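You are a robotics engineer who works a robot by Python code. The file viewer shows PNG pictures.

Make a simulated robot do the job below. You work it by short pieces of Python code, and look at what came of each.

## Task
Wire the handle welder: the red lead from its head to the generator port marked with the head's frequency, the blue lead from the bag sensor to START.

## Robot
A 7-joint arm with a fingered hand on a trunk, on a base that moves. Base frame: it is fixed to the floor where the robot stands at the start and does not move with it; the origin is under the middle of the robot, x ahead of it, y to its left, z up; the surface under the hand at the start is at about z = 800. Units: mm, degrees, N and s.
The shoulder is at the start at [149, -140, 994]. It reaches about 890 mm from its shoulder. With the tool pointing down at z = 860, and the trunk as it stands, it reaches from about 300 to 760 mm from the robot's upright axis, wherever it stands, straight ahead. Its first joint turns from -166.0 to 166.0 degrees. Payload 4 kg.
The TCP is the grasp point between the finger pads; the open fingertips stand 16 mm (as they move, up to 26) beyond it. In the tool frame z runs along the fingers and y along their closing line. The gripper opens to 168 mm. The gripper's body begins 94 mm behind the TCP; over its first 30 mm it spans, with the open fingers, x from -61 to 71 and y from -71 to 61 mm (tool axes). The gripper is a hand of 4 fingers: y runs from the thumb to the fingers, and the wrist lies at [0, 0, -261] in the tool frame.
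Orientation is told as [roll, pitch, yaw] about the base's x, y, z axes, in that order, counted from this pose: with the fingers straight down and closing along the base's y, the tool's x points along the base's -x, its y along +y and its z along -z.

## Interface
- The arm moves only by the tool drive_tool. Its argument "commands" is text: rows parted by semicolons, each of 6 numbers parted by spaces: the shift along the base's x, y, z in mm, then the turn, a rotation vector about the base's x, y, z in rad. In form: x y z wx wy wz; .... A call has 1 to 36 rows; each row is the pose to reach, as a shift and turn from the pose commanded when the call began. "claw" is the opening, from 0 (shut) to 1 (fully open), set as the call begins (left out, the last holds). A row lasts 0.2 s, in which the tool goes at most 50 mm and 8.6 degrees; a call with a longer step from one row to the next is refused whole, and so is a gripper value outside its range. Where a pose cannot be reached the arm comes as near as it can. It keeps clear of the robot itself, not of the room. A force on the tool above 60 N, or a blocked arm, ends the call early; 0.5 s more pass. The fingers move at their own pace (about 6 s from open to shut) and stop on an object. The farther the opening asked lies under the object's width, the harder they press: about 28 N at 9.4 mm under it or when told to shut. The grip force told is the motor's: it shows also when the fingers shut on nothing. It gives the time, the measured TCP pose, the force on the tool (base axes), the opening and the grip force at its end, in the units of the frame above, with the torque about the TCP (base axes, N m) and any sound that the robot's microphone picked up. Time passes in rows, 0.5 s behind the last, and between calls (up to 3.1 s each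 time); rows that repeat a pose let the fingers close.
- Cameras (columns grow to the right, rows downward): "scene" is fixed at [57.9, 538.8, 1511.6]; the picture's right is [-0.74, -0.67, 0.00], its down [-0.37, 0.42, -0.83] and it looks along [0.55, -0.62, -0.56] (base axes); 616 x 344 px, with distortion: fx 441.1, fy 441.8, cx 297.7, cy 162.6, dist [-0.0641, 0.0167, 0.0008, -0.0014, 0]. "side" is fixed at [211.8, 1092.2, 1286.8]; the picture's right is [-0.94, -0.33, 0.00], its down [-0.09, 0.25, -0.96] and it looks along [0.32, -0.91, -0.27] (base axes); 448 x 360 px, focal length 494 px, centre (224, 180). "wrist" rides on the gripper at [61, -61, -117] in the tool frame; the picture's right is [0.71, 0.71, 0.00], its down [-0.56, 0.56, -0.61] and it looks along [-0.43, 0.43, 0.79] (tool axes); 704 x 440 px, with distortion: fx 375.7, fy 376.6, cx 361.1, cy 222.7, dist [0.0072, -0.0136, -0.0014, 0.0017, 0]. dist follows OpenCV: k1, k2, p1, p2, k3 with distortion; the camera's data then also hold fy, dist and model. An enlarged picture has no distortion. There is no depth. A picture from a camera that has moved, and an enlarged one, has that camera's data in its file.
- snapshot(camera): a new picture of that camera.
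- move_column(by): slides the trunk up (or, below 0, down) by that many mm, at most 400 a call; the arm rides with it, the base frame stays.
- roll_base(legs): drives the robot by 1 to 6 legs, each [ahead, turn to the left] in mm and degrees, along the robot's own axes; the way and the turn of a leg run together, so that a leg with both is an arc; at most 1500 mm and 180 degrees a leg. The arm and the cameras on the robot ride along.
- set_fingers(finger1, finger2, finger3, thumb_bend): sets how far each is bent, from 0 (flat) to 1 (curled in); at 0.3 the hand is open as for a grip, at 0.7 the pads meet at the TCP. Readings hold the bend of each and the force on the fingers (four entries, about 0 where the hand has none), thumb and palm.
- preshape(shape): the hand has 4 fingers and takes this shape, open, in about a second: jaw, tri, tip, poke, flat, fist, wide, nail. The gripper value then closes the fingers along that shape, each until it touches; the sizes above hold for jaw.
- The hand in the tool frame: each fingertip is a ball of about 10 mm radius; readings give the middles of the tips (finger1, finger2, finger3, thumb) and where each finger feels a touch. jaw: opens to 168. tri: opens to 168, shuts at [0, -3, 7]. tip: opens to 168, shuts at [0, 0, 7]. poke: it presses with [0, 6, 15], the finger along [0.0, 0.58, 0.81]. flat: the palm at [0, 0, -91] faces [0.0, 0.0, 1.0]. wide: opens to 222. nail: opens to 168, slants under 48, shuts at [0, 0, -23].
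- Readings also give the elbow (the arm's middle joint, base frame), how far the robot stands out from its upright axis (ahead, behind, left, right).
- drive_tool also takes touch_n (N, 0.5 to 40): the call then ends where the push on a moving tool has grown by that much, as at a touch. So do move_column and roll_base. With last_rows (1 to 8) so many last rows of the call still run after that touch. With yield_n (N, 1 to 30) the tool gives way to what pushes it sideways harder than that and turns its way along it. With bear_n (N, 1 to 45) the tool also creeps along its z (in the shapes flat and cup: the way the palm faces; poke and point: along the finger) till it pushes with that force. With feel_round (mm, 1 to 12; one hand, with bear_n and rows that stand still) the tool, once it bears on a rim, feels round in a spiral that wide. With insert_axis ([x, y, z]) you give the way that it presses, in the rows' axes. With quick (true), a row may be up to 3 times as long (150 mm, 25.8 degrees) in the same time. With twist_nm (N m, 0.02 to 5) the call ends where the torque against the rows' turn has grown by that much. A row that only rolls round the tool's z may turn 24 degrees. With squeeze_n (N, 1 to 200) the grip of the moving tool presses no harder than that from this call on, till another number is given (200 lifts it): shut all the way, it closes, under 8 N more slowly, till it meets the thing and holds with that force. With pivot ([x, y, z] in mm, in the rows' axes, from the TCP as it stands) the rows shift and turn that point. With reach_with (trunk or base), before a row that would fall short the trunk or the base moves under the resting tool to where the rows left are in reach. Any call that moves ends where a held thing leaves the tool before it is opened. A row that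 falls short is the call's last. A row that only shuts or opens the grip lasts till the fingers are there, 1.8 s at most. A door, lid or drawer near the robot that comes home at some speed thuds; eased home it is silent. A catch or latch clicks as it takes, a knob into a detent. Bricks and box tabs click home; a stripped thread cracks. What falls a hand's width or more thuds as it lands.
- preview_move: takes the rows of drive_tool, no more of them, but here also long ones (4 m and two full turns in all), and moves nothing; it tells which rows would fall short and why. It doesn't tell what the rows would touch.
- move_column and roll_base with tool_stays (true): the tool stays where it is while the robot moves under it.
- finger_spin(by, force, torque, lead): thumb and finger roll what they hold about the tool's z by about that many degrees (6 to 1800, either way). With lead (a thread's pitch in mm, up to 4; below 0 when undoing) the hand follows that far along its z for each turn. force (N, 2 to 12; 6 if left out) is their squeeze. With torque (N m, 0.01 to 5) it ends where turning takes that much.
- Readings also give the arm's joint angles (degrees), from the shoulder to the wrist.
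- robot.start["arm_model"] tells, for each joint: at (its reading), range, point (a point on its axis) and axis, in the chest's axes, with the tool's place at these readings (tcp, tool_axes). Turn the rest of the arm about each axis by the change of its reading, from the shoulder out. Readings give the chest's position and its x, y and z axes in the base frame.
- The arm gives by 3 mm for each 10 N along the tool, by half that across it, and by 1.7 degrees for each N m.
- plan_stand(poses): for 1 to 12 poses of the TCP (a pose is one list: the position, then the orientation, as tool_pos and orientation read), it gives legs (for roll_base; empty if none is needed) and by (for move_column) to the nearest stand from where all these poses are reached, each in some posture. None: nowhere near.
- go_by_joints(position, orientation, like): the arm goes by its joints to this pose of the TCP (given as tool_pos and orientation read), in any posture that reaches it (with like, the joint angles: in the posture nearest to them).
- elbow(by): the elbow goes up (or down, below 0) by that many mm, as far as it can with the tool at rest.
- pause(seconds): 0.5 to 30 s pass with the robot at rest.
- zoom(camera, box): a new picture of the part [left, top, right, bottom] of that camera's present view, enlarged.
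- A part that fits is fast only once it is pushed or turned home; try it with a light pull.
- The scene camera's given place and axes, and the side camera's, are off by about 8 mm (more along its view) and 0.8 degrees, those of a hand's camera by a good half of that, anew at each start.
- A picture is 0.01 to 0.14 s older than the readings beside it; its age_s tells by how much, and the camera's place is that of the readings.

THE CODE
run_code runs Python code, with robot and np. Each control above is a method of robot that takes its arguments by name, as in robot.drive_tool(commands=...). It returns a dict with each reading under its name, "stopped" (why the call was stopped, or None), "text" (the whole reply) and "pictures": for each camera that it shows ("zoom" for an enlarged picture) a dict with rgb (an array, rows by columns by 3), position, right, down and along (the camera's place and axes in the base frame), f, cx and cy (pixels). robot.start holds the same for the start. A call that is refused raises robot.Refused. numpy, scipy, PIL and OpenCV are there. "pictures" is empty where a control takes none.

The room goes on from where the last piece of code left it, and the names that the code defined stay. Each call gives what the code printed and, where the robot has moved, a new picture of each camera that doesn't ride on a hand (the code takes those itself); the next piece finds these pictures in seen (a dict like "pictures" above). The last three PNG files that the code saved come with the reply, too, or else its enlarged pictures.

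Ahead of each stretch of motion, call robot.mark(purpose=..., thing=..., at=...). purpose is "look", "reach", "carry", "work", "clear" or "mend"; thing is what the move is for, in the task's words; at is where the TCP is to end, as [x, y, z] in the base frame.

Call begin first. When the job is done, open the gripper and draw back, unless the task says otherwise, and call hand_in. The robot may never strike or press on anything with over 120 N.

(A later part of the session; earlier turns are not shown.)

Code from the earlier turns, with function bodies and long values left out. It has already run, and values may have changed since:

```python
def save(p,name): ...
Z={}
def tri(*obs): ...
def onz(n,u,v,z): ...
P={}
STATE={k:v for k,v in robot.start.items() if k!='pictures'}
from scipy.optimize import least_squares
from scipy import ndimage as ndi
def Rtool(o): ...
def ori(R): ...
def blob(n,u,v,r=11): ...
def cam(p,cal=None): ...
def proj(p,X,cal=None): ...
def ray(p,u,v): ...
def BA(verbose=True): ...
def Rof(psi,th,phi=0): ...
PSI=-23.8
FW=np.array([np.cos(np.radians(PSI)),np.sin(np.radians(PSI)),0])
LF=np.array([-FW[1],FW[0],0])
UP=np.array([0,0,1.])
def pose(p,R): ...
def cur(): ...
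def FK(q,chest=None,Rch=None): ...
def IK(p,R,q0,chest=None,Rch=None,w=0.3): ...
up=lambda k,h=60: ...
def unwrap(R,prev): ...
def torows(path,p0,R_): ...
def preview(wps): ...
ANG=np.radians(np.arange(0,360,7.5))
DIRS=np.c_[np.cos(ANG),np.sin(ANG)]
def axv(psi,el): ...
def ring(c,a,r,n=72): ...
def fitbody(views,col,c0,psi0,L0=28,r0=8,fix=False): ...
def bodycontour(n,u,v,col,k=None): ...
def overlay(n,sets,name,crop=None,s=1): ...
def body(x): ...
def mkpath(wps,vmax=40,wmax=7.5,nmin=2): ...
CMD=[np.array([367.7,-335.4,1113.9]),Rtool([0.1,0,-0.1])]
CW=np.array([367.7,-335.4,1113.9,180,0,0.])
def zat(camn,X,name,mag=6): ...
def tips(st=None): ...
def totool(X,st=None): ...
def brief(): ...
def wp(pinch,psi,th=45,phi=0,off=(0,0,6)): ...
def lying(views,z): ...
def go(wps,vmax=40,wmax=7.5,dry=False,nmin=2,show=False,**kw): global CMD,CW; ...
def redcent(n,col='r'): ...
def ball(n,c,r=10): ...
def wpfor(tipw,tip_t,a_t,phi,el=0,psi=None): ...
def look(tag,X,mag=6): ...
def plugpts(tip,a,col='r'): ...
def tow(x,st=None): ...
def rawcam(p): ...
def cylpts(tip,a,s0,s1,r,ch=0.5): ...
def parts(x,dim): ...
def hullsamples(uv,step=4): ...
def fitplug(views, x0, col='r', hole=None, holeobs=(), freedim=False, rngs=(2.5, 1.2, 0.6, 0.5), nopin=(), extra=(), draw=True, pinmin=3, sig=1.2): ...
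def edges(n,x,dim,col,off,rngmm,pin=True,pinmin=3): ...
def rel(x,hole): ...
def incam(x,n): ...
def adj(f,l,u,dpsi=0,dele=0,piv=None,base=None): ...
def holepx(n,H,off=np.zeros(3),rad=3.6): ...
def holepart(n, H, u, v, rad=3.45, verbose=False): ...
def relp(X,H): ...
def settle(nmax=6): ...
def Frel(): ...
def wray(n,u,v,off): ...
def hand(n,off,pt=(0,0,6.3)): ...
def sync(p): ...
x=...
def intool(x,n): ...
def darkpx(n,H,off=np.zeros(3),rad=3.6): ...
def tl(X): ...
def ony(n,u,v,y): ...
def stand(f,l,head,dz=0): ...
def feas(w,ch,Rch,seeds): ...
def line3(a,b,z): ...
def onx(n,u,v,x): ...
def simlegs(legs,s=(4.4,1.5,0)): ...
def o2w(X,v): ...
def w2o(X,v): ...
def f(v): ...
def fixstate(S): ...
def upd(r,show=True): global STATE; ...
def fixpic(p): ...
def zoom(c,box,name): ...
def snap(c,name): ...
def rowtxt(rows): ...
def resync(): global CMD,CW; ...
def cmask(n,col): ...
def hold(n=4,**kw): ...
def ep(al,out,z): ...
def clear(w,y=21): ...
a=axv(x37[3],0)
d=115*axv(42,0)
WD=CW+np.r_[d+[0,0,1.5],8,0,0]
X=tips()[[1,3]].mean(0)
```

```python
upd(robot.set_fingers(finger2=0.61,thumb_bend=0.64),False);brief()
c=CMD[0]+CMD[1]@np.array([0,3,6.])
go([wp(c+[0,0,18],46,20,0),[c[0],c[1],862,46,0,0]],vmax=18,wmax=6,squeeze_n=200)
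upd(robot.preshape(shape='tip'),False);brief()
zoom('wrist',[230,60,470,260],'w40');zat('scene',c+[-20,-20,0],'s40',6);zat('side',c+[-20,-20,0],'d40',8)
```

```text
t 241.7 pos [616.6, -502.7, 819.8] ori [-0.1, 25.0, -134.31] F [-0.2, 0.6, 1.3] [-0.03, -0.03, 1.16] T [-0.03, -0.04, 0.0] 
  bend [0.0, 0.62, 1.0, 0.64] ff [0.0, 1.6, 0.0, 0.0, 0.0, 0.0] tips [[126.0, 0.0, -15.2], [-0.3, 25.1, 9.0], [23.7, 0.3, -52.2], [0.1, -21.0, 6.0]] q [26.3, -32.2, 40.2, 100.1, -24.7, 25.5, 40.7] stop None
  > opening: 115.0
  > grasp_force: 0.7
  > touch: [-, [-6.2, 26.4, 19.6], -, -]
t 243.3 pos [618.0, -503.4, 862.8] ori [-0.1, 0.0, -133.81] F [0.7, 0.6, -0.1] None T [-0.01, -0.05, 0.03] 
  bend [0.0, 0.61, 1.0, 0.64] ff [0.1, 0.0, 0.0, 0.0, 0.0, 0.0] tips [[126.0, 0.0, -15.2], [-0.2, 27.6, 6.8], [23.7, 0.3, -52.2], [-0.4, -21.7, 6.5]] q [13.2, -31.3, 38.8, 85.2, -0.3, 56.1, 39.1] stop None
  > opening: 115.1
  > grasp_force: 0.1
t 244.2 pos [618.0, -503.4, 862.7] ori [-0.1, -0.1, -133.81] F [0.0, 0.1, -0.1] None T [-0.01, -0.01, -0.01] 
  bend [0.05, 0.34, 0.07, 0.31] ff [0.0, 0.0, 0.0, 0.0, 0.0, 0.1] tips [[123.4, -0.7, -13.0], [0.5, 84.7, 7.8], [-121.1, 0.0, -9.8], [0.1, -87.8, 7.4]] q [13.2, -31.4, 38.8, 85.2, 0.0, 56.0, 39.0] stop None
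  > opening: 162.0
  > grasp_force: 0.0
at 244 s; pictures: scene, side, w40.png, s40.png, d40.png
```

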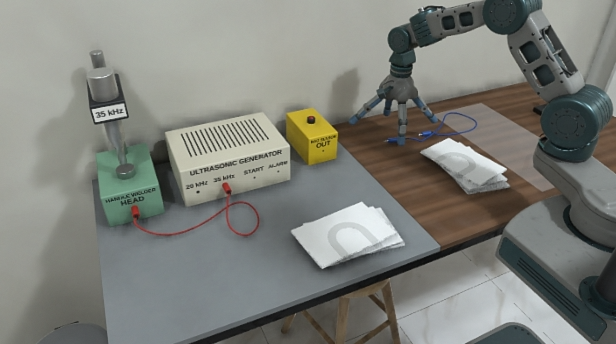

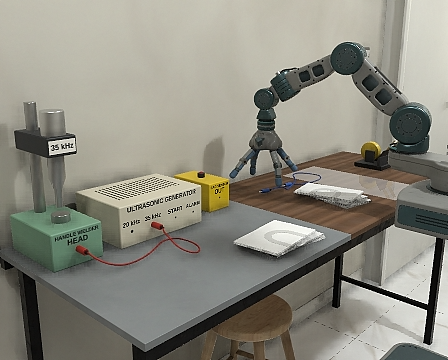

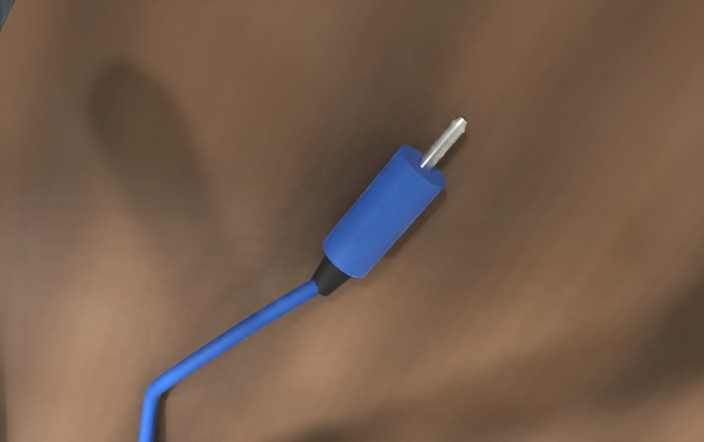

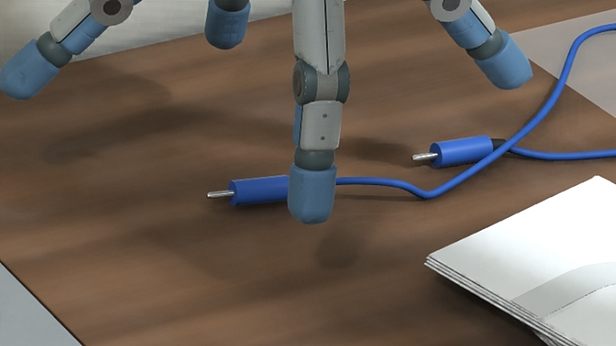

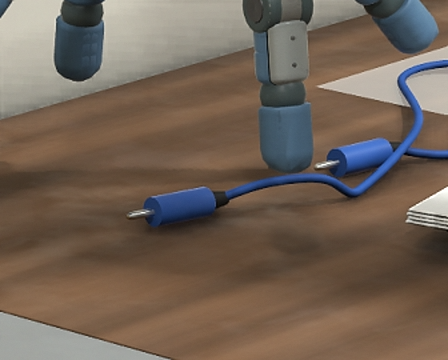

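```python
xb1=fitplug(['w40','s40','d40'],np.r_[tri(('s40',208,196),('d40',128,216))[0],50,0],'b',rngs=(0,2,1.2,.6,.5),extra=[('s40',208,196,0),('d40',128,216,0),('w40',463,120,0),('w40',318,288,52)],sig=3,draw=False)
cb1=xb1[:3]-28*axv(*xb1[3:5]);ps=xb1[3]
print(cb1,'rear finger',cb1-107*axv(ps,0),cb1-124*axv(ps,0),'b2 tip',tri(('s40',413,158),('d40',317,166))[0],'cable',[tri(('s40',*a_),('d40',*b_))[0] for a_,b_ in [((427,196),(355,192)),((500,150),(405,148))]])
robot.mark(purpose='reach',thing='blue lead plug',at=[float(cb1[0]),float(cb1[1]),817.0])
go([[cb1[0],cb1[1],831,ps,0,0]],vmax=3,claw=23/168,nmin=24);print(tips())
zoom('wrist',[260,100,460,300],'w41');zat('scene',cb1,'s41',8);zat('side',cb1,'d41',10)
x41=fitplug(['w41','s40','d40'],xb1[:5],'b',rngs=(3,2,1.2,.6,.5),sig=3,draw=False)
print(hand('w41',x41[5:8]),cb1)
```

```text
tip [ 633.51 -483.95  807.33] psi,el [53.18 -0.47] camoff [0.67 2.83 2.22] dim  sd [0.11 0.26 0.15 0.16 0.21] [('w40', 'body', 112), ('w40', 'pin', 22), ('s40', 'body', 73), ('d40', 'body', 88)]
[ 616.73 -506.36  807.56] rear finger [ 552.61 -592.02  807.56] [ 542.42 -605.63  807.56] b2 tip [ 574.04 -584.78  808.64] cable [array([ 551.87, -560.78,  805.48]), array([ 541.39, -615.74,  812.29])]
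t 249.4 pos [615.9, -507.4, 831.1] ori [-0.3, -0.2, -126.91] F [-0.8, 0.5, 0.0] None T [-0.01, 0.01, 0.05] 
  bend [0.05, 0.65, 0.04, 0.65] ff [0.0, 0.0, 0.0, 0.0, 0.1, 0.2] tips [[123.4, -0.7, -13.0], [-0.1, 21.1, 6.0], [-123.0, 0.1, -13.3], [-0.5, -21.4, 7.1]] q [14.1, -32.0, 42.4, 86.1, 0.0, 51.8, 31.8] stop None
  > opening: 23.1
  > grasp_force: 0.1
[[ 689.53 -408.32  843.67]
 [ 632.67 -520.15  824.99]
 [ 542.2  -605.81  844.83]
 [ 598.44 -494.95  824.11]]
tip [ 633.53 -483.98  807.37] psi,el [53.15 -0.38] camoff [0.4  1.59 2.  ] dim  sd [0.12 0.27 0.16 0.2  0.23] [('w41', 'body', 92), ('w41', 'pin', 22), ('s40', 'body', 74), ('d40', 'body', 88)]
[ 617.06 -507.49  825.28] [ 616.73 -506.36  807.56]
at 249 s; pictures: scene, side, w41.png, s41.png, d41.png
```

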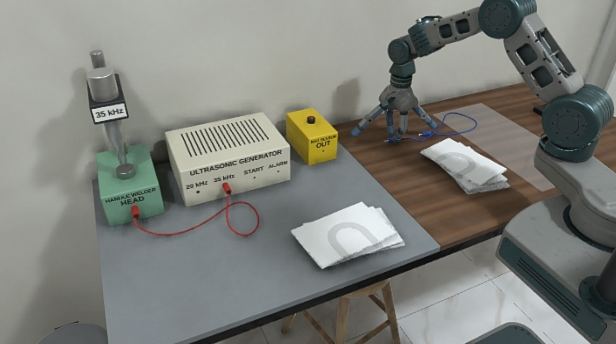

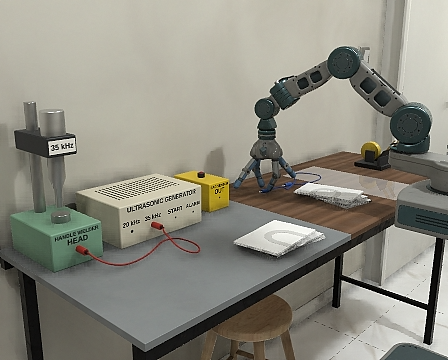

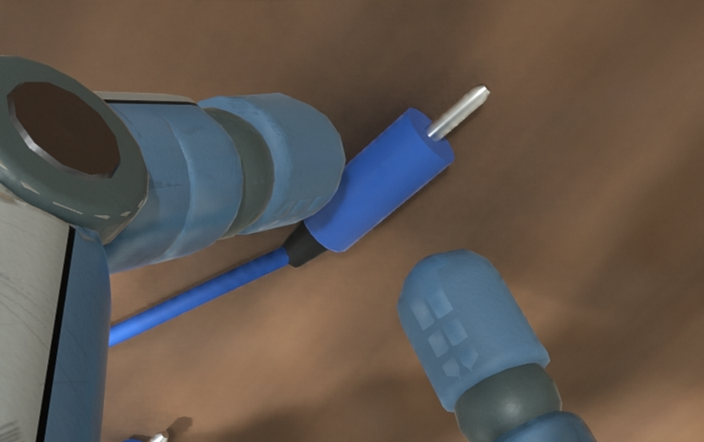

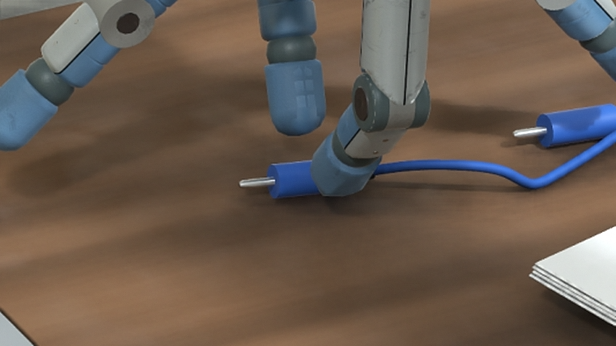

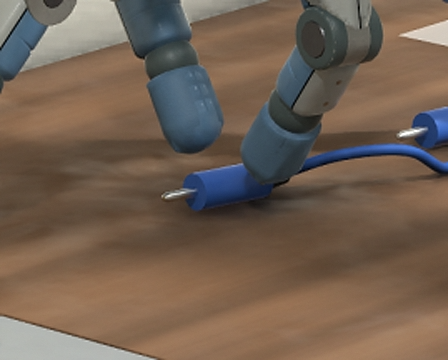

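```python
go([CW+[0,0.8,-14.2,0,-1.2,0]],vmax=2.5,touch_n=4)
hold(8,claw=0,squeeze_n=4,bear_n=3);print(tips())
sync([cb1[0],cb1[1],STATE['tool_pos'][2]-0.6])
robot.mark(purpose='carry',thing='blue lead plug',at=[718,-333,905])
go([CW+[0,0,35,0,1.2,0]],vmax=6);print(tips())
X=tips()[[1,3]].mean(0)
zoom('wrist',[260,100,460,300],'w42');zat('scene',X,'s42',8);zat('side',X,'d42',10)
```

```text
t 251.3 pos [614.6, -505.7, 816.9] ori [-0.1, -1.3, -127.01] F [-0.8, 0.6, 2.8] None T [0.07, 0.09, -0.03] 
  bend [0.05, 0.65, 0.04, 0.64] ff [0.1, 0.1, 0.0, 0.1, 2.8, 0.1] tips [[123.4, -0.7, -13.0], [-0.1, 21.1, 6.0], [-123.0, 0.1, -13.3], [-0.5, -21.4, 7.1]] q [13.3, -32.1, 44.2, 85.8, 1.6, 50.8, 31.4] stop None
  > opening: 23.4
  > grasp_force: 0.0
  > touch: [-, -, -, [5.4, -21.7, 17.3]]
t 253.9 pos [614.9, -505.6, 817.0] ori [0.0, -1.3, -127.01] F [-0.9, 0.2, 2.7] [-0.79, 0.5, 2.79] T [0.04, 0.04, 0.0] 
  bend [0.19, 0.68, 0.19, 0.69] ff [0.1, 4.4, 0.0, 0.0, 5.7, 0.1] tips [[107.4, 0.1, 0.4], [0.0, 13.7, 5.7], [-108.5, -0.1, 0.8], [0.0, -12.0, 7.0]] q [13.3, -32.1, 44.2, 85.7, 1.6, 50.8, 31.4] stop None
  > opening: 7.9
  > grasp_force: 3.9
  > touch: [-, [1.5, 7.6, 10.8], -, [0.4, -6.9, 11.0]]
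[[ 679.61 -419.93  814.16]
 [ 625.76 -513.95  811.3 ]
 [ 549.51 -592.17  818.66]
 [ 605.22 -498.5   810.  ]]
t 255.9 pos [616.1, -507.0, 852.3] ori [-0.1, -0.3, -127.11] F [-0.9, -0.9, 0.0] None T [-0.03, -0.01, 0.0] 
  bend [0.19, 0.68, 0.19, 0.69] ff [0.0, 3.3, 0.0, 0.0, 3.1, 0.0] tips [[107.4, 0.1, 0.4], [-0.2, 13.5, 6.4], [-106.7, 0.7, -0.2], [0.0, -12.0, 7.0]] q [13.6, -31.6, 39.6, 86.0, 0.3, 54.6, 31.7] stop None
  > opening: 7.8
  > grasp_force: 4.7
  > touch: [-, [-0.3, 7.7, 8.7], -, [-0.2, -5.0, 9.4]]
[[ 680.98 -421.41  851.34]
 [ 626.72 -515.32  845.88]
 [ 552.28 -592.51  853.06]
 [ 606.5  -499.78  845.32]]
at 256 s; pictures: scene, side, w42.png, s42.png, d42.png
```

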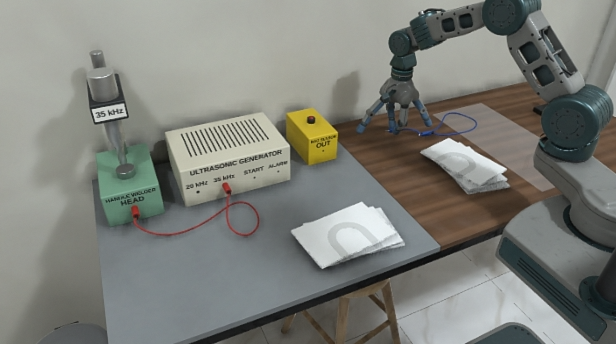

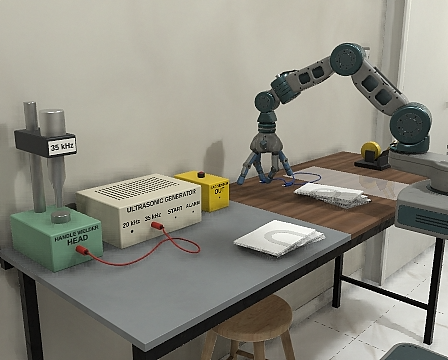

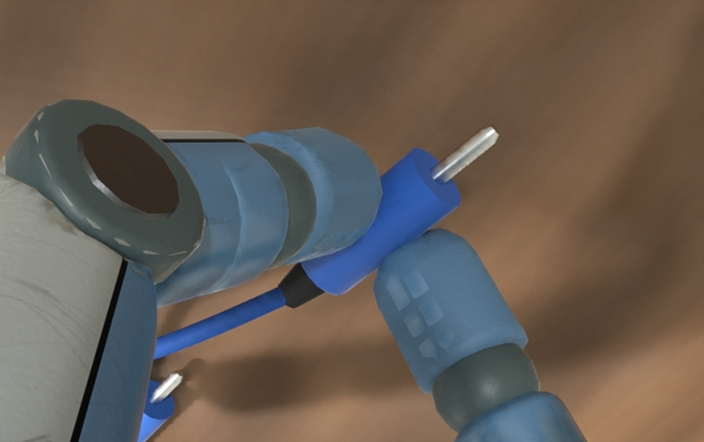

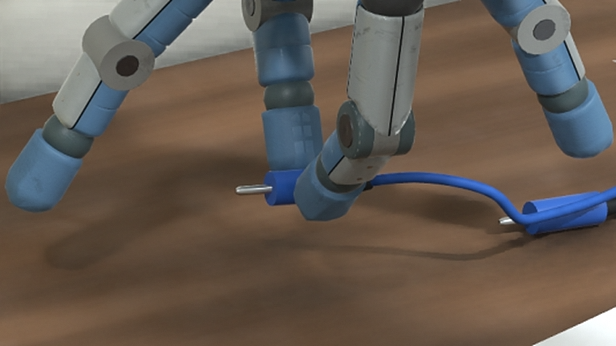

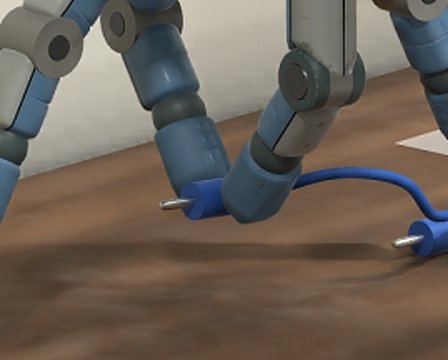

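```python
def ymask(n):
    a=Z[n]['rgb'].astype(float);r,g,b=a[...,0],a[...,1],a[...,2]
    m=(b<0.38*g)&(g>0.72*r)&(g>40);m=ndi.binary_opening(m,iterations=2);lab,k=ndi.label(m);i=np.argmax(np.bincount(lab.ravel())[1:])+1
    yy,xx=np.nonzero(lab==i);return np.c_[xx,yy]
def boxpts(H,l,r,top,D,rho):
    cs=np.array([H+f*FW+y*LF+(z-H[2])*UP for f in(rho,D-rho) for y in(l-rho,-r+rho) for z in(800.8+rho,top-rho)])
    v=np.random.default_rng(1).normal(size=(400,3));v/=np.linalg.norm(v,axis=1)[:,None]
    return (cs[:,None]+rho*v[None]).reshape(-1,3)
sup={n:(ymask(n)@DIRS.T).max(0)+0.5 for n in('c','i')}
s=least_squares(lambda v:np.concatenate([(proj(n,boxpts(P['out'],*v))@DIRS.T).max(0)-sup[n] for n in sup]),[48,48,890,160,3],loss='soft_l1')
print(s.x,np.abs(s.fun).mean());SB=s.x
x42=fitplug(['w42','s42','d42'],np.r_[tri(('s42',236,190),('d42',160,207))[0],53,0],'b',rngs=(0,2,1.2,.6,.5),extra=[('s42',236,190,0),('d42',160,207,0),('w42',494,132,0)],sig=3,draw=False)
print(intool(x42,'w42'),(x42[:3]-CMD[0])@CMD[1],totool(x42[:3]),CW)
for n,uv in [('w20b',(330,250)),('w20b',(480,335)),('s20b',(340,80))]: print(n,relp(onz(n,*uv,SB[2]-1),P['out']))
```

```text
[ 44.03  45.28 891.01 160.45   6.48] 4.088968076520821
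tip [ 634.57 -485.36  841.88] psi,el [52.  -0.1] camoff [1.06 3.4  2.67] dim  sd [0.14 0.27 0.16 0.26 0.26] [('w42', 'body', 75), ('w42', 'pin', 22), ('s42', 'body', 44), ('d42', 'body', 49)]
(array([26.91,  2.47, 13.29]), array([ 1.  ,  0.02, -0.  ])) [27.51  1.69  9.52] [28.46  1.69 10.27] [ 616.73 -506.36  851.4    53.18    0.      0.  ]
w20b [ 27.68 -49.26  49.06]
w20b [ 76.27 -50.56  49.06]
s20b [ 76.44 -42.91  49.06]
at 256 s; pictures: none, as the robot has not moved
```

```python
zat('scene',P['out']+50*FW+15*UP,'s43',5.5);zat('side',P['out']+50*FW+10*UP,'d43',6.5)
def ymask(n):
    a=Z[n]['rgb'].astype(float);r,g,b=a[...,0],a[...,1],a[...,2]
    m=(b<0.5*g)&(g>0.76*r)&(g>30);m=ndi.binary_opening(m,iterations=3);lab,k=ndi.label(m);i=np.argmax(np.bincount(lab.ravel())[1:])+1
    yy,xx=np.nonzero(lab==i);return np.c_[xx,yy]
sup={n:(ymask(n)@DIRS.T).max(0)+0.5 for n in('s43','d43')}
def f(v):
    out=[]
    for n in sup:
        d=(proj(n,boxpts(P['out'],*v))@DIRS.T).max(0)-sup[n]
        if n=='d43': d=d*~((ANG>np.radians(95))&(ANG<np.radians(185)))
        out.append(d)
    return np.concatenate(out)
s=least_squares(f,[48,48,890,160,3],loss='soft_l1');print(s.x,np.abs(s.fun).mean());SB=s.x
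def wire(H,l,r,top,D):
    c=lambda f,y,z:H+f*FW+y*LF+(z-H[2])*UP
    return np.concatenate([np.linspace(c(*a),c(*b),25) for a,b in [((0,l,top),(0,-r,top)),((0,-r,top),(D,-r,top)),((0,l,top),(D,l,top)),((0,-r,top),(0,-r,800.8)),((0,l,top),(0,l,800.8)),((0,l,800.8),(0,-r,800.8))]])
for i,n in enumerate(['s43','d43','w20b']): overlay(n,[wire(P['out'],*SB[:4])],'o%d.png'%i,None,1.6)
```

```text
[ 44.69  45.67 890.81 160.87   5.88] 0.3671933896168471
at 256 s; pictures: o0.png, o1.png, o2.png
```

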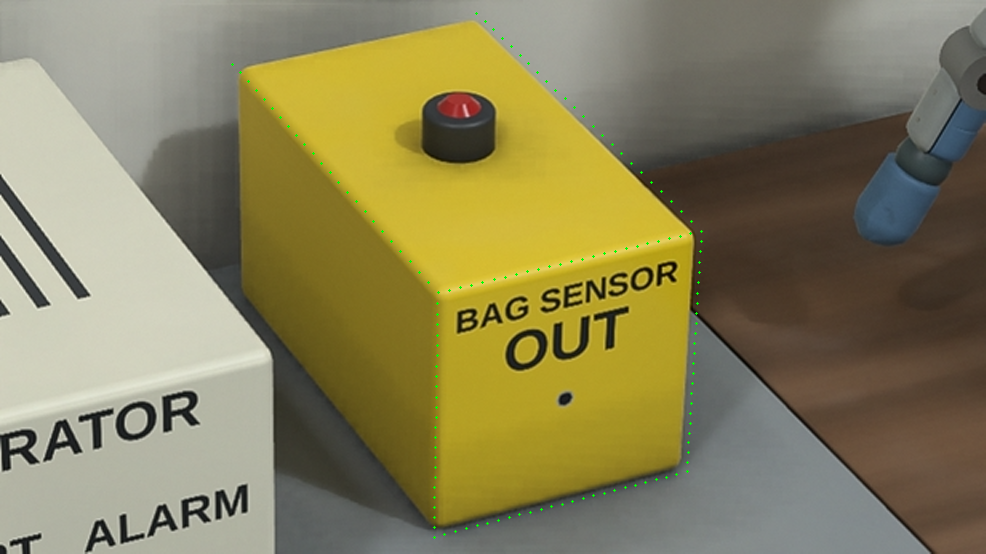

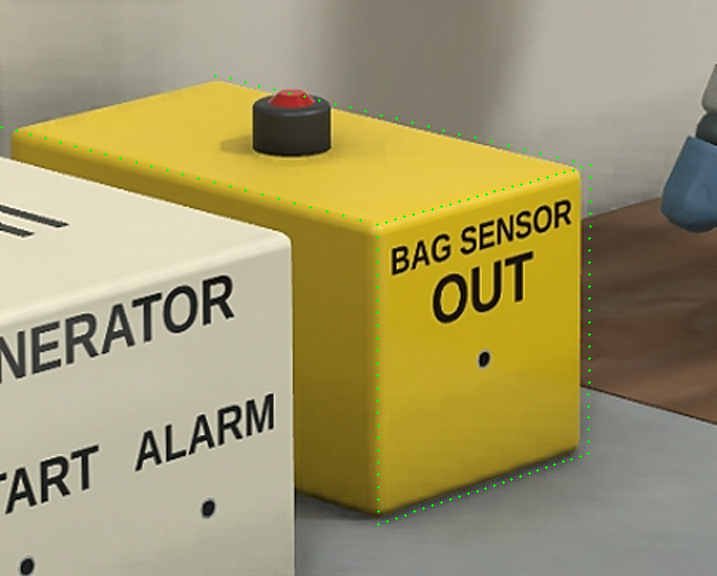

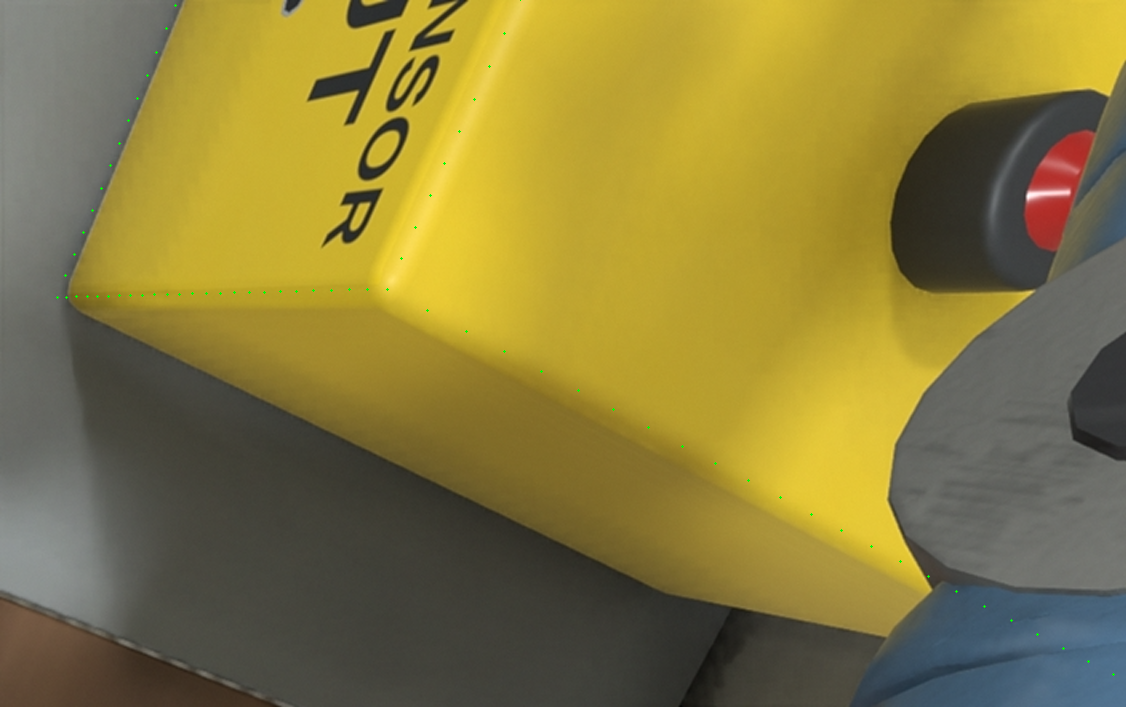

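```python
H=P['out']
def hp(f,l,z,H=None): 
    H=P['out'] if H is None else H
    X=H+f*FW+l*LF;X[2]=z;return X
PA=(0,1.0,10.6)
w=wp(hp(30,-40.5,897.2+12),PSI+1,0,17,PA)
robot.mark(purpose='carry',thing='blue lead plug',at=[float(v) for v in w[:3]])
wps=[[632,-475,905,40,0,2],[680,-385,930,0,0,10],w]
for p,R in mkpath([CW]+wps,18,5)[::2]: print(relp(p+R@np.array([107,0,0]),H).round(),relp(p+R@np.array([0,-12,7]),H).round())
go(wps,vmax=18,wmax=5)
X=tips()[[1,3]].mean(0)
zoom('wrist',[230,60,500,330],'w44');zat('scene',X,'s44',7);zat('side',X,'d44',9)
```

```text
[  40. -136.   17.] [   2. -237.   10.]
[  50. -125.   44.] [   3. -221.   37.]
[  65. -109.   66.] [   4. -197.   60.]
[ 81. -94.  76.] [   7. -172.   70.]
[ 96. -83.  83.] [   9. -147.   77.]
[109. -73.  87.] [  13. -122.   82.]
[119. -64.  89.] [ 17. -97.  84.]
[128. -55.  88.] [ 21. -71.  83.]
[134. -46.  83.] [ 26. -45.  79.]
[137. -41.  79.] [ 30. -29.  75.]
t 260.2 pos [711.8, -329.6, 920.4] ori [-17.4, 0.1, 157.29] F [0.3, 0.6, 0.7] None T [-0.07, 0.04, 0.05] 
  bend [0.2, 0.68, 0.19, 0.69] ff [0.0, 3.4, 0.0, 0.1, 3.1, 0.1] tips [[107.4, 0.1, 0.4], [-0.2, 13.5, 6.4], [-106.7, 0.7, -0.2], [0.0, -12.0, 7.0]] q [-15.1, -1.6, 44.8, 65.9, -34.2, 59.6, 137.6] stop None
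  > opening: 7.8
  > grasp_force: 4.1
  > touch: [-, [0.0, 6.4, 8.8], -, [-0.4, -5.0, 9.8]]
at 260 s; pictures: scene, side, w44.png, s44.png, d44.png
```

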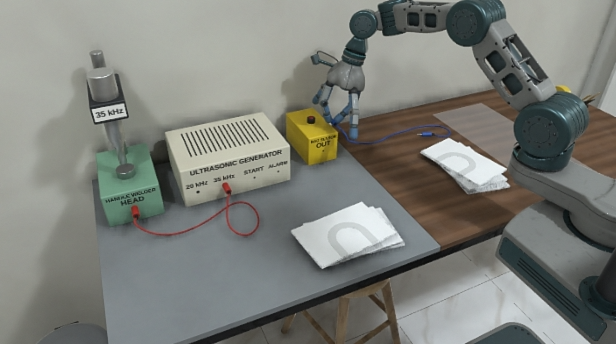

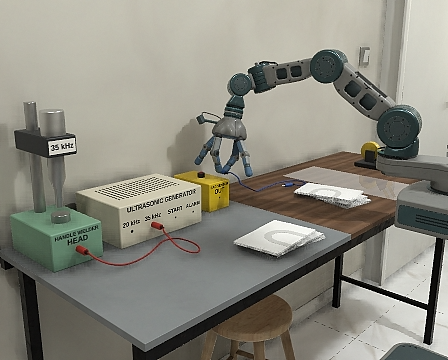

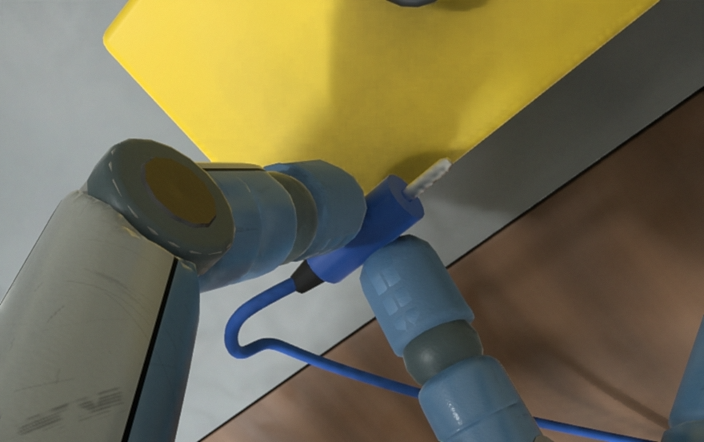

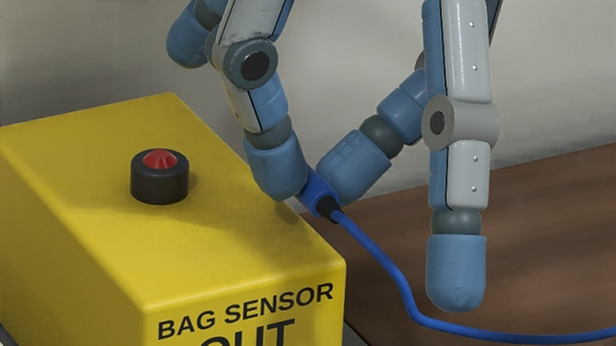

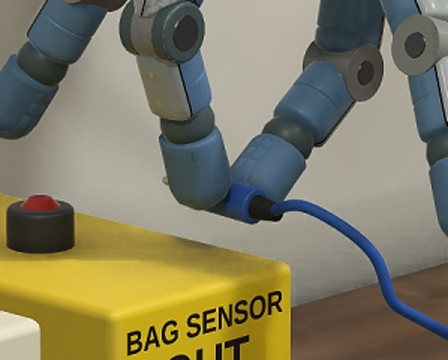

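```python
x44=fitplug(['w44','s44','d44'],np.r_[hp(57.5,-40.5,909),PSI,0],'b',rngs=(0,2,1.2,.6,.5),extra=[('w44',447,162,0),('w44',299,283,52),('s44',333,213,52),('d44',276,211,52)],sig=3)
def rep(x,H):
    a=axv(*x[3:5]);print('tip',relp(x[:3],H),'mid',relp(x[:3]-28*a,H),'rear',relp(x[:3]-43*a,H),'dpsi',round(x[3]-PSI,1),'el',round(x[4],1))
rep(x44,H);print(intool(x44,'w44'))
for a_,b_ in [((370,247),(335,218)),((405,290),(380,265)),((420,320),(392,300)),((480,333),(440,330))]:
    X,e=tri(('s44',*a_),('d44',*b_));print(relp(X,H),e)
```

```text
tip [ 740.44 -340.41  909.9 ] psi,el [-22.77   2.77] camoff [5.08 0.   3.13] dim  sd [0.21 0.26 0.25 0.17 0.38] [('w44', 'body', 62), ('w44', 'pin', 18), ('s44', 'body', 41), ('d44', 'body', 26)]
tip [ 59.71 -40.85  68.95] mid [ 31.74 -41.36  67.6 ] rear [ 16.76 -41.62  66.87] dpsi 1.0 el 2.8
(array([27.05,  1.23, 11.7 ]), array([ 1.  , -0.02, -0.04]))
[-23.23 -39.14  69.75] [0.72 0.72]
[-33.91 -49.8   53.53] [0.28 0.28]
[-34.38 -56.6   39.4 ] [1.08 1.08]
[-28.11 -88.87  21.31] [0.53 0.53]
at 260 s; pictures: fit0.png, fit1.png, fit2.png
```

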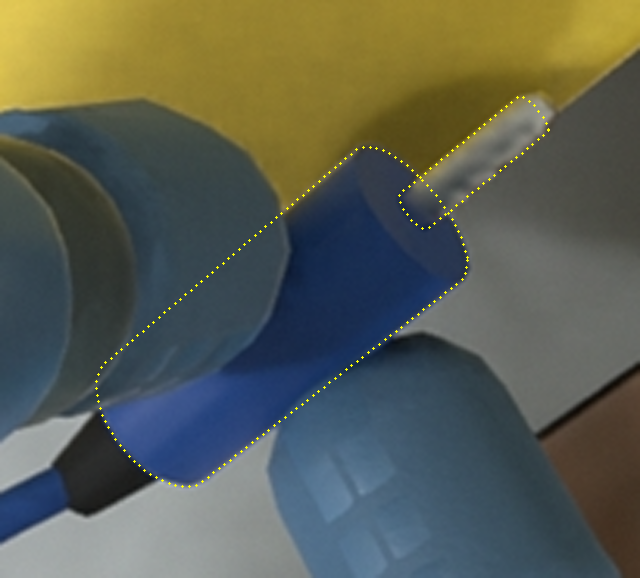

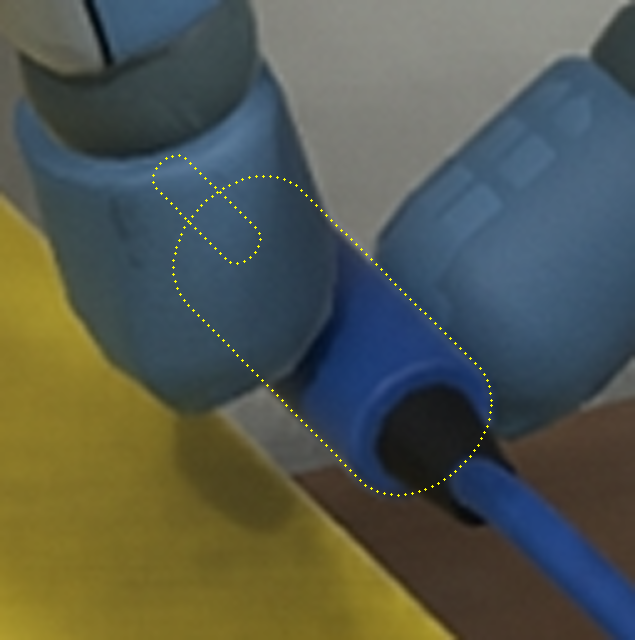

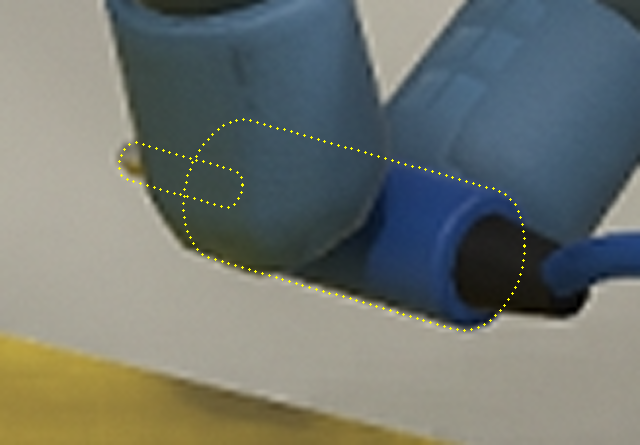

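```python
import inspect
print(CW)
print(cur())
print(tips())
```

```text
[ 712.57 -330.08  919.63  -22.8     0.     17.  ]
(array([ 711.8, -329.6,  920.4]), array([[ 0.92, -0.37,  0.12],
       [-0.39, -0.88,  0.28],
       [ 0.  , -0.3 , -0.95]]))
[[ 810.88 -371.04  920.18]
 [ 707.4  -339.65  910.26]
 [ 613.09 -289.08  920.2 ]
 [ 717.03 -317.11  917.31]]
at 260 s; pictures: none, as the robot has not moved
```

```python
snap('wrist','w0')
zat('scene',hp(10,-30,880),'sA',4)
zat('side',hp(0,-30,880),'dA',4)
print(STATE['text'])
```

```text
t: 260.2
tool_pos: [713.4, -325.0, 920.4]
orientation: [-17.4, 0.1, 157.6]
wrist_force: [0.3, 0.6, 0.7]
ft_torque: [-0.07, 0.04, 0.05]
opening: 7.8
grasp_force: 4.1
shape: tip
bend: [0.2, 0.68, 0.19, 0.69]
finger forces: [0.0, 3.4, 0.0, 0.1, 3.1, 0.1]
fingertips: [[107.4, 0.1, 0.4], [-0.2, 13.5, 6.4], [-106.7, 0.7, -0.2], [0.0, -12.0, 7.0]]
touch: [-, [0.0, 6.4, 8.8], -, [-0.4, -5.0, 9.8]]
joint angles: [-15.1, -1.6, 44.8, 65.9, -34.2, 59.6, 137.6]
elbow: [410.3, -408.0, 1228.3]
joints allow a turn about the tool's z of: [30.0, -360.0]
trunk travel left (down, up): [-555.0, 35.0]
robot x, y, heading: [-18.3, -339.3, -22.8]
stands out: [787.0, 255.0, 348.0, 267.0]
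chest position: [-15.5, -342.7, 1071.8]
chest axes: [[0.9221, -0.387, 0.0], [0.387, 0.9221, -0.0001], [0.0, 0.0002, 1.0]]
at 260 s; pictures: w0.png, sA.png, dA.png
```

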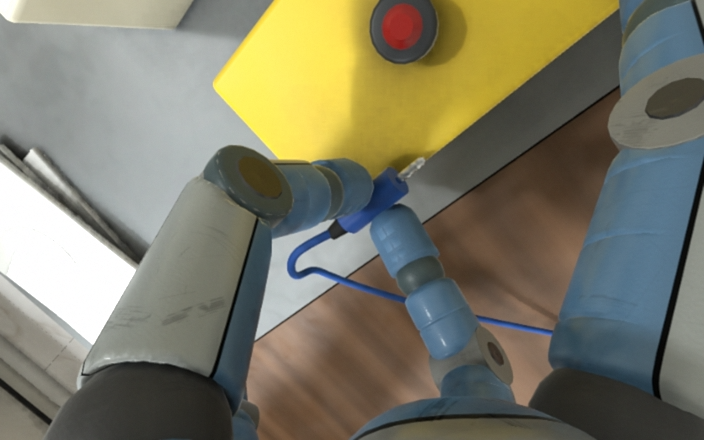

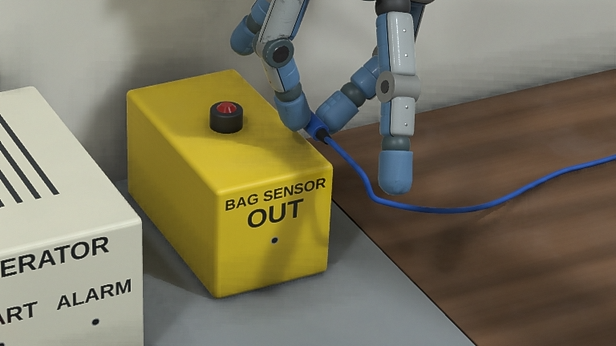

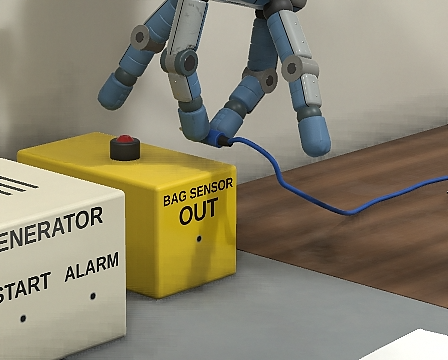

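```python
w=adj(0,0,-15)
robot.mark(purpose='work',thing='blue lead plug',at=[float(v) for v in w[:3]])
r=go([adj(0,0,-10),w],nmin=8,touch_n=5)
upd(robot.pause(seconds=0.5),False);brief();Frel()
zat('wrist',hp(31,-41,897),'w1',4)
zat('scene',hp(31,-41,897),'s1',6)
zat('side',hp(31,-41,897),'d1',6)
```

```text
t 262.5 pos [712.4, -329.3, 906.7] ori [-17.5, 0.2, 157.29] F [0.4, -0.3, 3.5] None T [-0.01, 0.02, 0.0] 
  bend [0.2, 0.69, 0.19, 0.68] ff [0.0, 3.8, 0.0, 0.0, 5.1, 0.0] tips [[107.4, 0.1, 0.4], [0.4, 12.8, 6.3], [-106.7, 0.7, -0.2], [0.0, -12.9, 5.9]] q [-15.0, -2.0, 45.4, 67.7, -31.9, 57.4, 135.2] stop None
  > opening: 9.7
  > grasp_force: 4.1
  > touch: [-, [0.0, 6.0, 7.9], -, [0.5, -6.2, 9.2]]
t 263.0 pos [712.5, -329.3, 906.7] ori [-17.4, 0.2, 157.29] F [-0.3, 0.2, 3.3] [0.28, -0.09, 2.93] T [0.04, -0.04, 0.0] 
  bend [0.2, 0.69, 0.19, 0.68] ff [0.1, 3.9, 0.1, 0.0, 5.1, 0.0] tips [[107.4, 0.1, 0.4], [0.4, 12.8, 6.3], [-106.7, 0.7, -0.2], [0.0, -12.9, 5.9]] q [-15.1, -2.0, 45.4, 67.7, -31.9, 57.5, 135.2] stop None
  > opening: 9.8
  > grasp_force: 4.6
  > touch: [-, [-0.1, 6.2, 8.6], -, [0.1, -6.0, 9.3]]
F fwd,left,up [0.29 0.03 2.93]
at 263 s; pictures: scene, side, w1.png, s1.png, d1.png
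```

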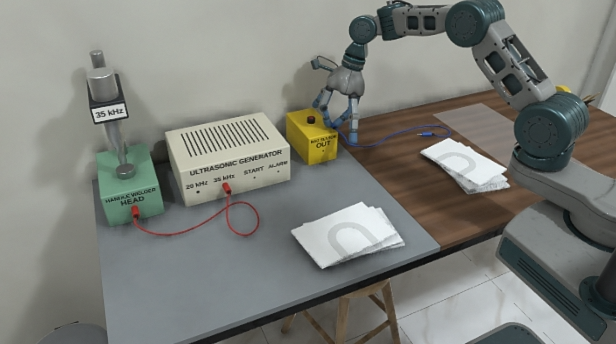

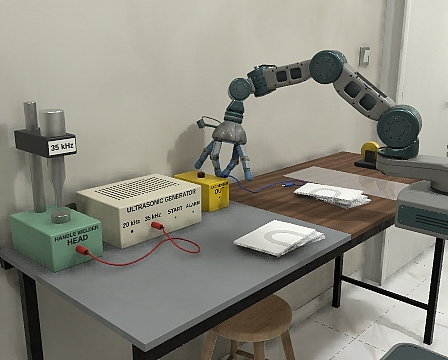

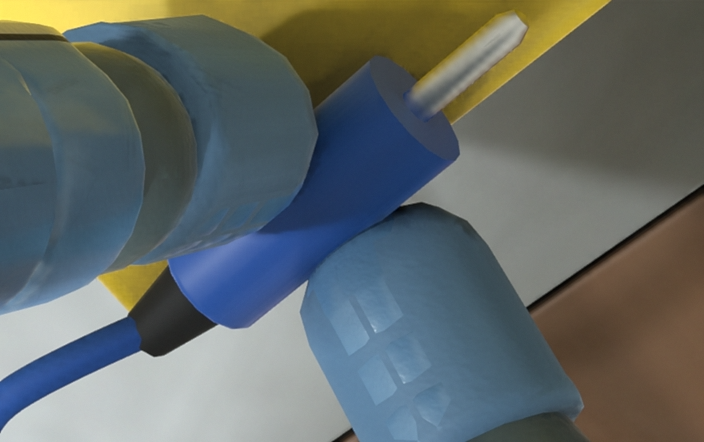

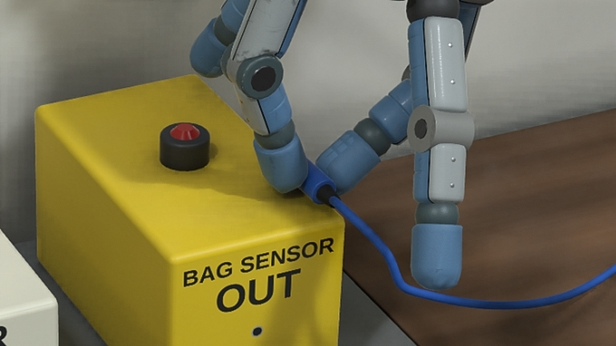

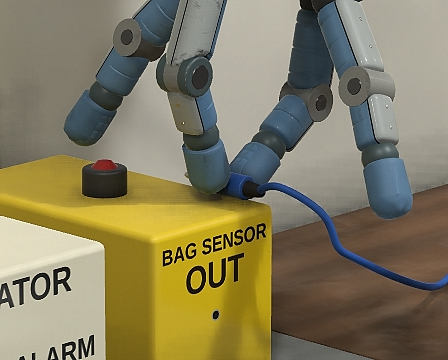

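```python
H=P['out']
print(x)
x0=np.r_[H+59.7*FW-40.9*LF+56.4*UP,PSI+1,0,x[5:8]]
x1=fitplug(['w1','s1','d1'],x0,col='b',rngs=(2.5,2,1.2,.6,.5),nopin=('s1','d1'),sig=3)
rep(x1,H);print(intool(x1,'w1'))
```

```text
[630.58 274.19 808.32  92.88  -0.46  -0.11  -0.25   0.93  28.4    3.12  30.     7.75]
tip [ 740.1  -338.82  897.04] psi,el [-22.2    0.51] camoff [ 2.25 -0.01  1.42] dim  sd [0.31 0.31 0.2  0.17 0.39] [('w1', 'body', 57), ('w1', 'pin', 21), ('s1', 'body', 33), ('d1', 'body', 17)]
tip [ 58.75 -39.53  56.09] mid [ 30.76 -40.32  55.84] rear [ 15.77 -40.74  55.71] dpsi 1.6 el 0.5
(array([27.35, -0.03, 11.25]), array([ 1.  , -0.01, -0.  ]))
at 263 s; pictures: fit0.png, fit1.png, fit2.png
```

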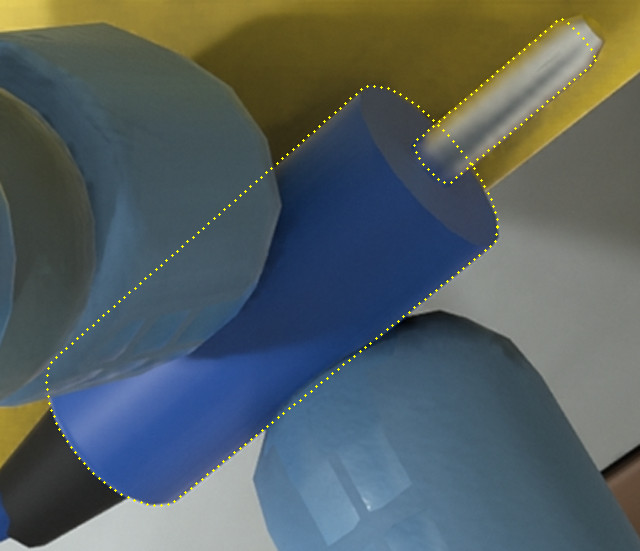

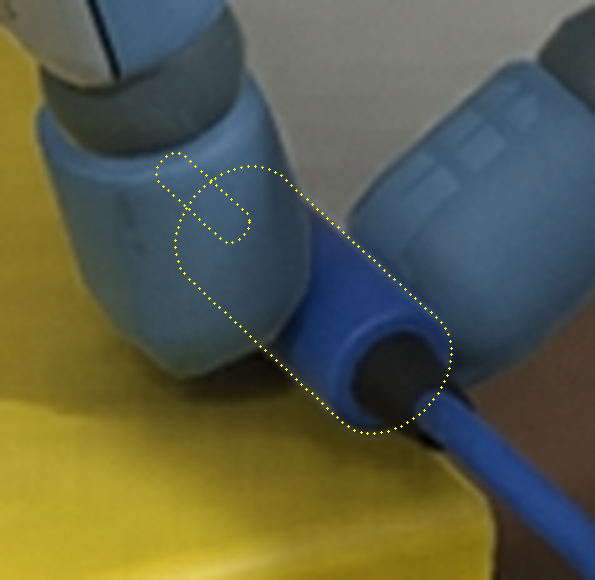

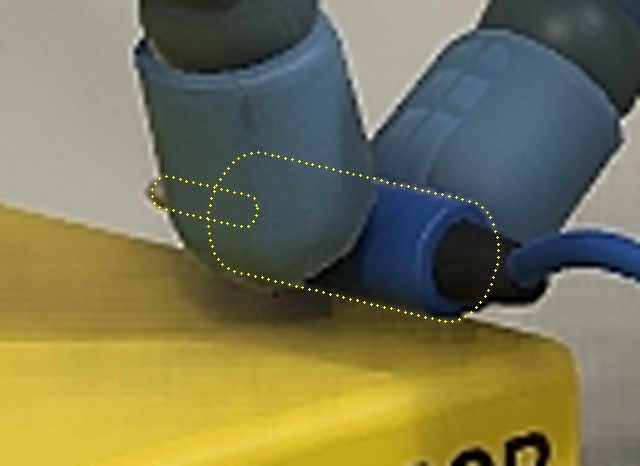

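```python
zoom('scene',[280,185,434,271],'sB')
```

```text
at 263 s; pictures: sB.png
```

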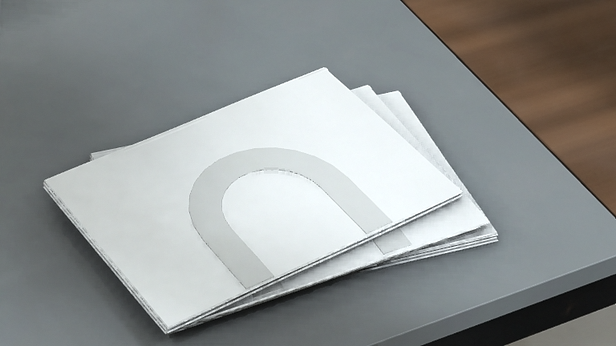

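```python
for u,v,z in [(43,181,821.6),(325,67,821.6),(367,85,812),(398,91,806),(462,192,821.6),(168,328,821.6),(92,153,806)]:
    X=onz('sB',u,v,z);print(X,relp(X,P['out']),relp(X,P['start']))
```

```text
[566.62  -1.91 821.6 ] [-235.93  198.71  -19.35] [-196.72  -15.31  -19.01]
[ 507.57 -190.6   821.6 ] [-213.82    2.25  -19.35] [-174.61 -211.78  -19.01]
[ 484.79 -203.75  812.  ] [-229.35  -18.97  -28.95] [-190.15 -233.    -28.61]
[ 471.13 -218.07  806.  ] [-236.07  -37.6   -34.95] [-196.87 -251.62  -34.61]
[ 387.46 -152.    821.6 ] [-339.29  -10.91  -19.35] [-300.08 -224.93  -19.01]
[445.56  34.77 821.6 ] [-361.5   183.43  -19.35] [-322.29  -30.59  -19.01]
[572.9  -50.64 806.  ] [-210.52  156.67  -34.95] [-171.31  -57.36  -34.61]
at 263 s; pictures: none, as the robot has not moved
```

```python
OFF=(0,0,9)
pc=CW[:3]+Rof(*CW[3:])@np.array(OFF)-0.7*UP
ws=[wp(pc-dz*UP,CW[3],th,17,OFF) for th,dz in ((6,0.2),(12,0.6),(18,1.0),(23.5,1.3))]
robot.mark(purpose='work',thing='blue lead plug',at=[float(v) for v in ws[-1][:3]])
r=go(ws,nmin=12)
upd(robot.pause(seconds=0.5),False);brief();Frel()
zat('wrist',hp(31,-41,897),'w1',4)
zat('scene',hp(10,-41,885),'s1',6)
zat('side',hp(10,-41,885),'d1',6)
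```

```text
t 265.7 pos [709.3, -327.8, 905.8] ori [-19.1, 22.7, 149.99] F [0.3, -0.1, 6.5] None T [0.0, -0.03, 0.01] 
  bend [0.2, 0.69, 0.19, 0.68] ff [0.1, 4.7, 0.0, 0.0, 6.9, 0.0] tips [[107.4, 0.1, 0.4], [0.4, 12.8, 6.3], [-106.7, 0.7, -0.2], [0.3, -14.2, 6.6]] q [-18.0, -8.4, 25.3, 105.7, -4.4, 19.9, 122.0] stop None
  > opening: 9.8
  > grasp_force: 4.0
  > touch: [-, [-0.9, 6.0, 8.2], -, [-0.7, -6.2, 9.5]]
t 266.2 pos [709.3, -327.8, 905.8] ori [-18.9, 22.6, 150.09] F [1.1, 0.0, 6.6] [0.7, 0.0, 6.38] T [0.02, -0.04, 0.03] 
  bend [0.2, 0.69, 0.19, 0.68] ff [0.0, 4.6, 0.0, 0.1, 6.8, 0.1] tips [[107.4, 0.1, 0.4], [0.4, 12.8, 6.3], [-106.7, 0.7, -0.2], [0.3, -14.2, 6.6]] q [-18.0, -8.4, 25.3, 105.8, -4.3, 19.9, 122.0] stop None
  > opening: 9.8
  > grasp_force: 4.0
  > touch: [-, [-1.3, 5.7, 7.6], -, [-0.9, -6.2, 9.1]]
F fwd,left,up [0.64 0.28 6.38]
at 266 s; pictures: scene, side, w1.png, s1.png, d1.png
```

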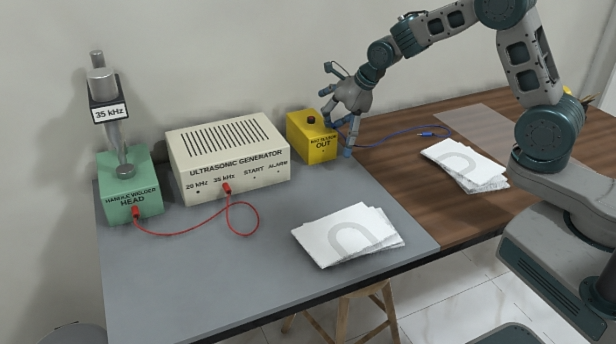

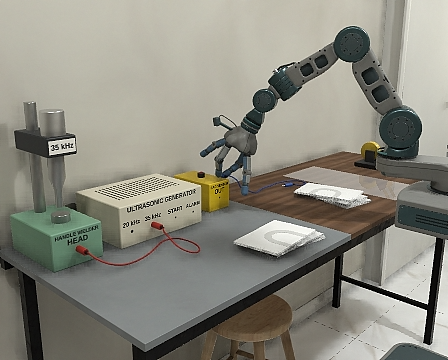

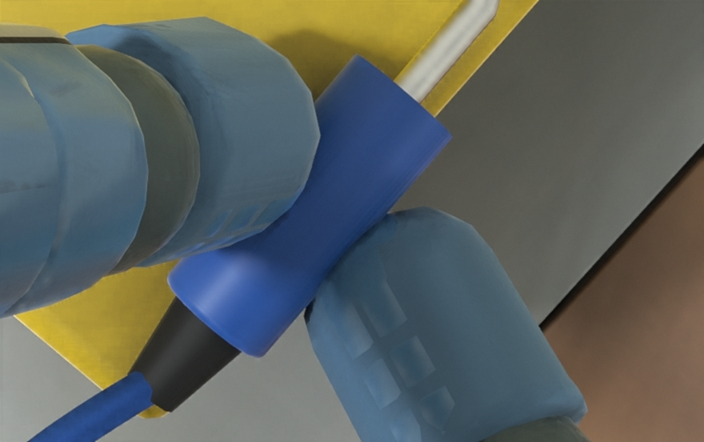

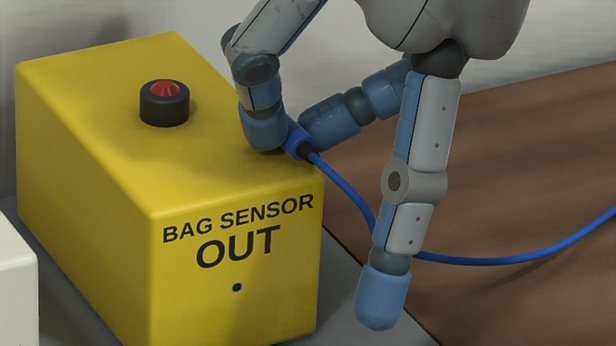

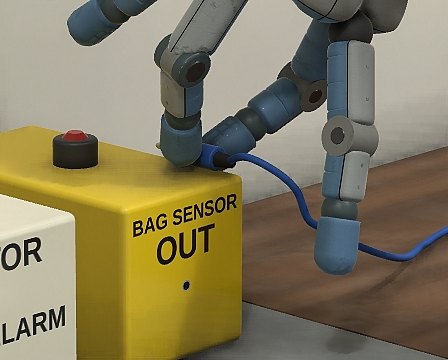

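```python
x2=fitplug(['w1','s1','d1'],x1[:8],col='b',rngs=(2.5,2,1.2,.6,.5),nopin=('s1','d1'),sig=3)
rep(x2,H);print(intool(x2,'w1'))
t_,a_=intool(x2,'w1');print(t_-28*a_, np.degrees(np.arctan2(a_[2],a_[0])))
print(relp(tips(),H))
```

```text
tip [ 740.21 -338.96  897.76] psi,el [-22.53   1.29] camoff [2.23 0.75 3.47] dim  sd [0.37 0.31 0.21 0.22 0.36] [('w1', 'body', 84), ('w1', 'pin', 27), ('s1', 'body', 33), ('d1', 'body', 19)]
tip [ 58.91 -39.62  56.81] mid [ 30.92 -40.24  56.18] rear [ 15.93 -40.57  55.84] dpsi 1.3 el 1.3
(array([24.31,  0.63, 22.05]), array([ 0.92, -0.  ,  0.38]))
[-1.54  0.76 11.29] 22.607787133296373
[[124.87 -52.42 105.75]
 [ 29.28 -52.34  55.68]
 [-71.89 -32.12  23.82]
 [ 28.68 -26.49  63.45]]
at 266 s; pictures: fit0.png, fit1.png, fit2.png
```

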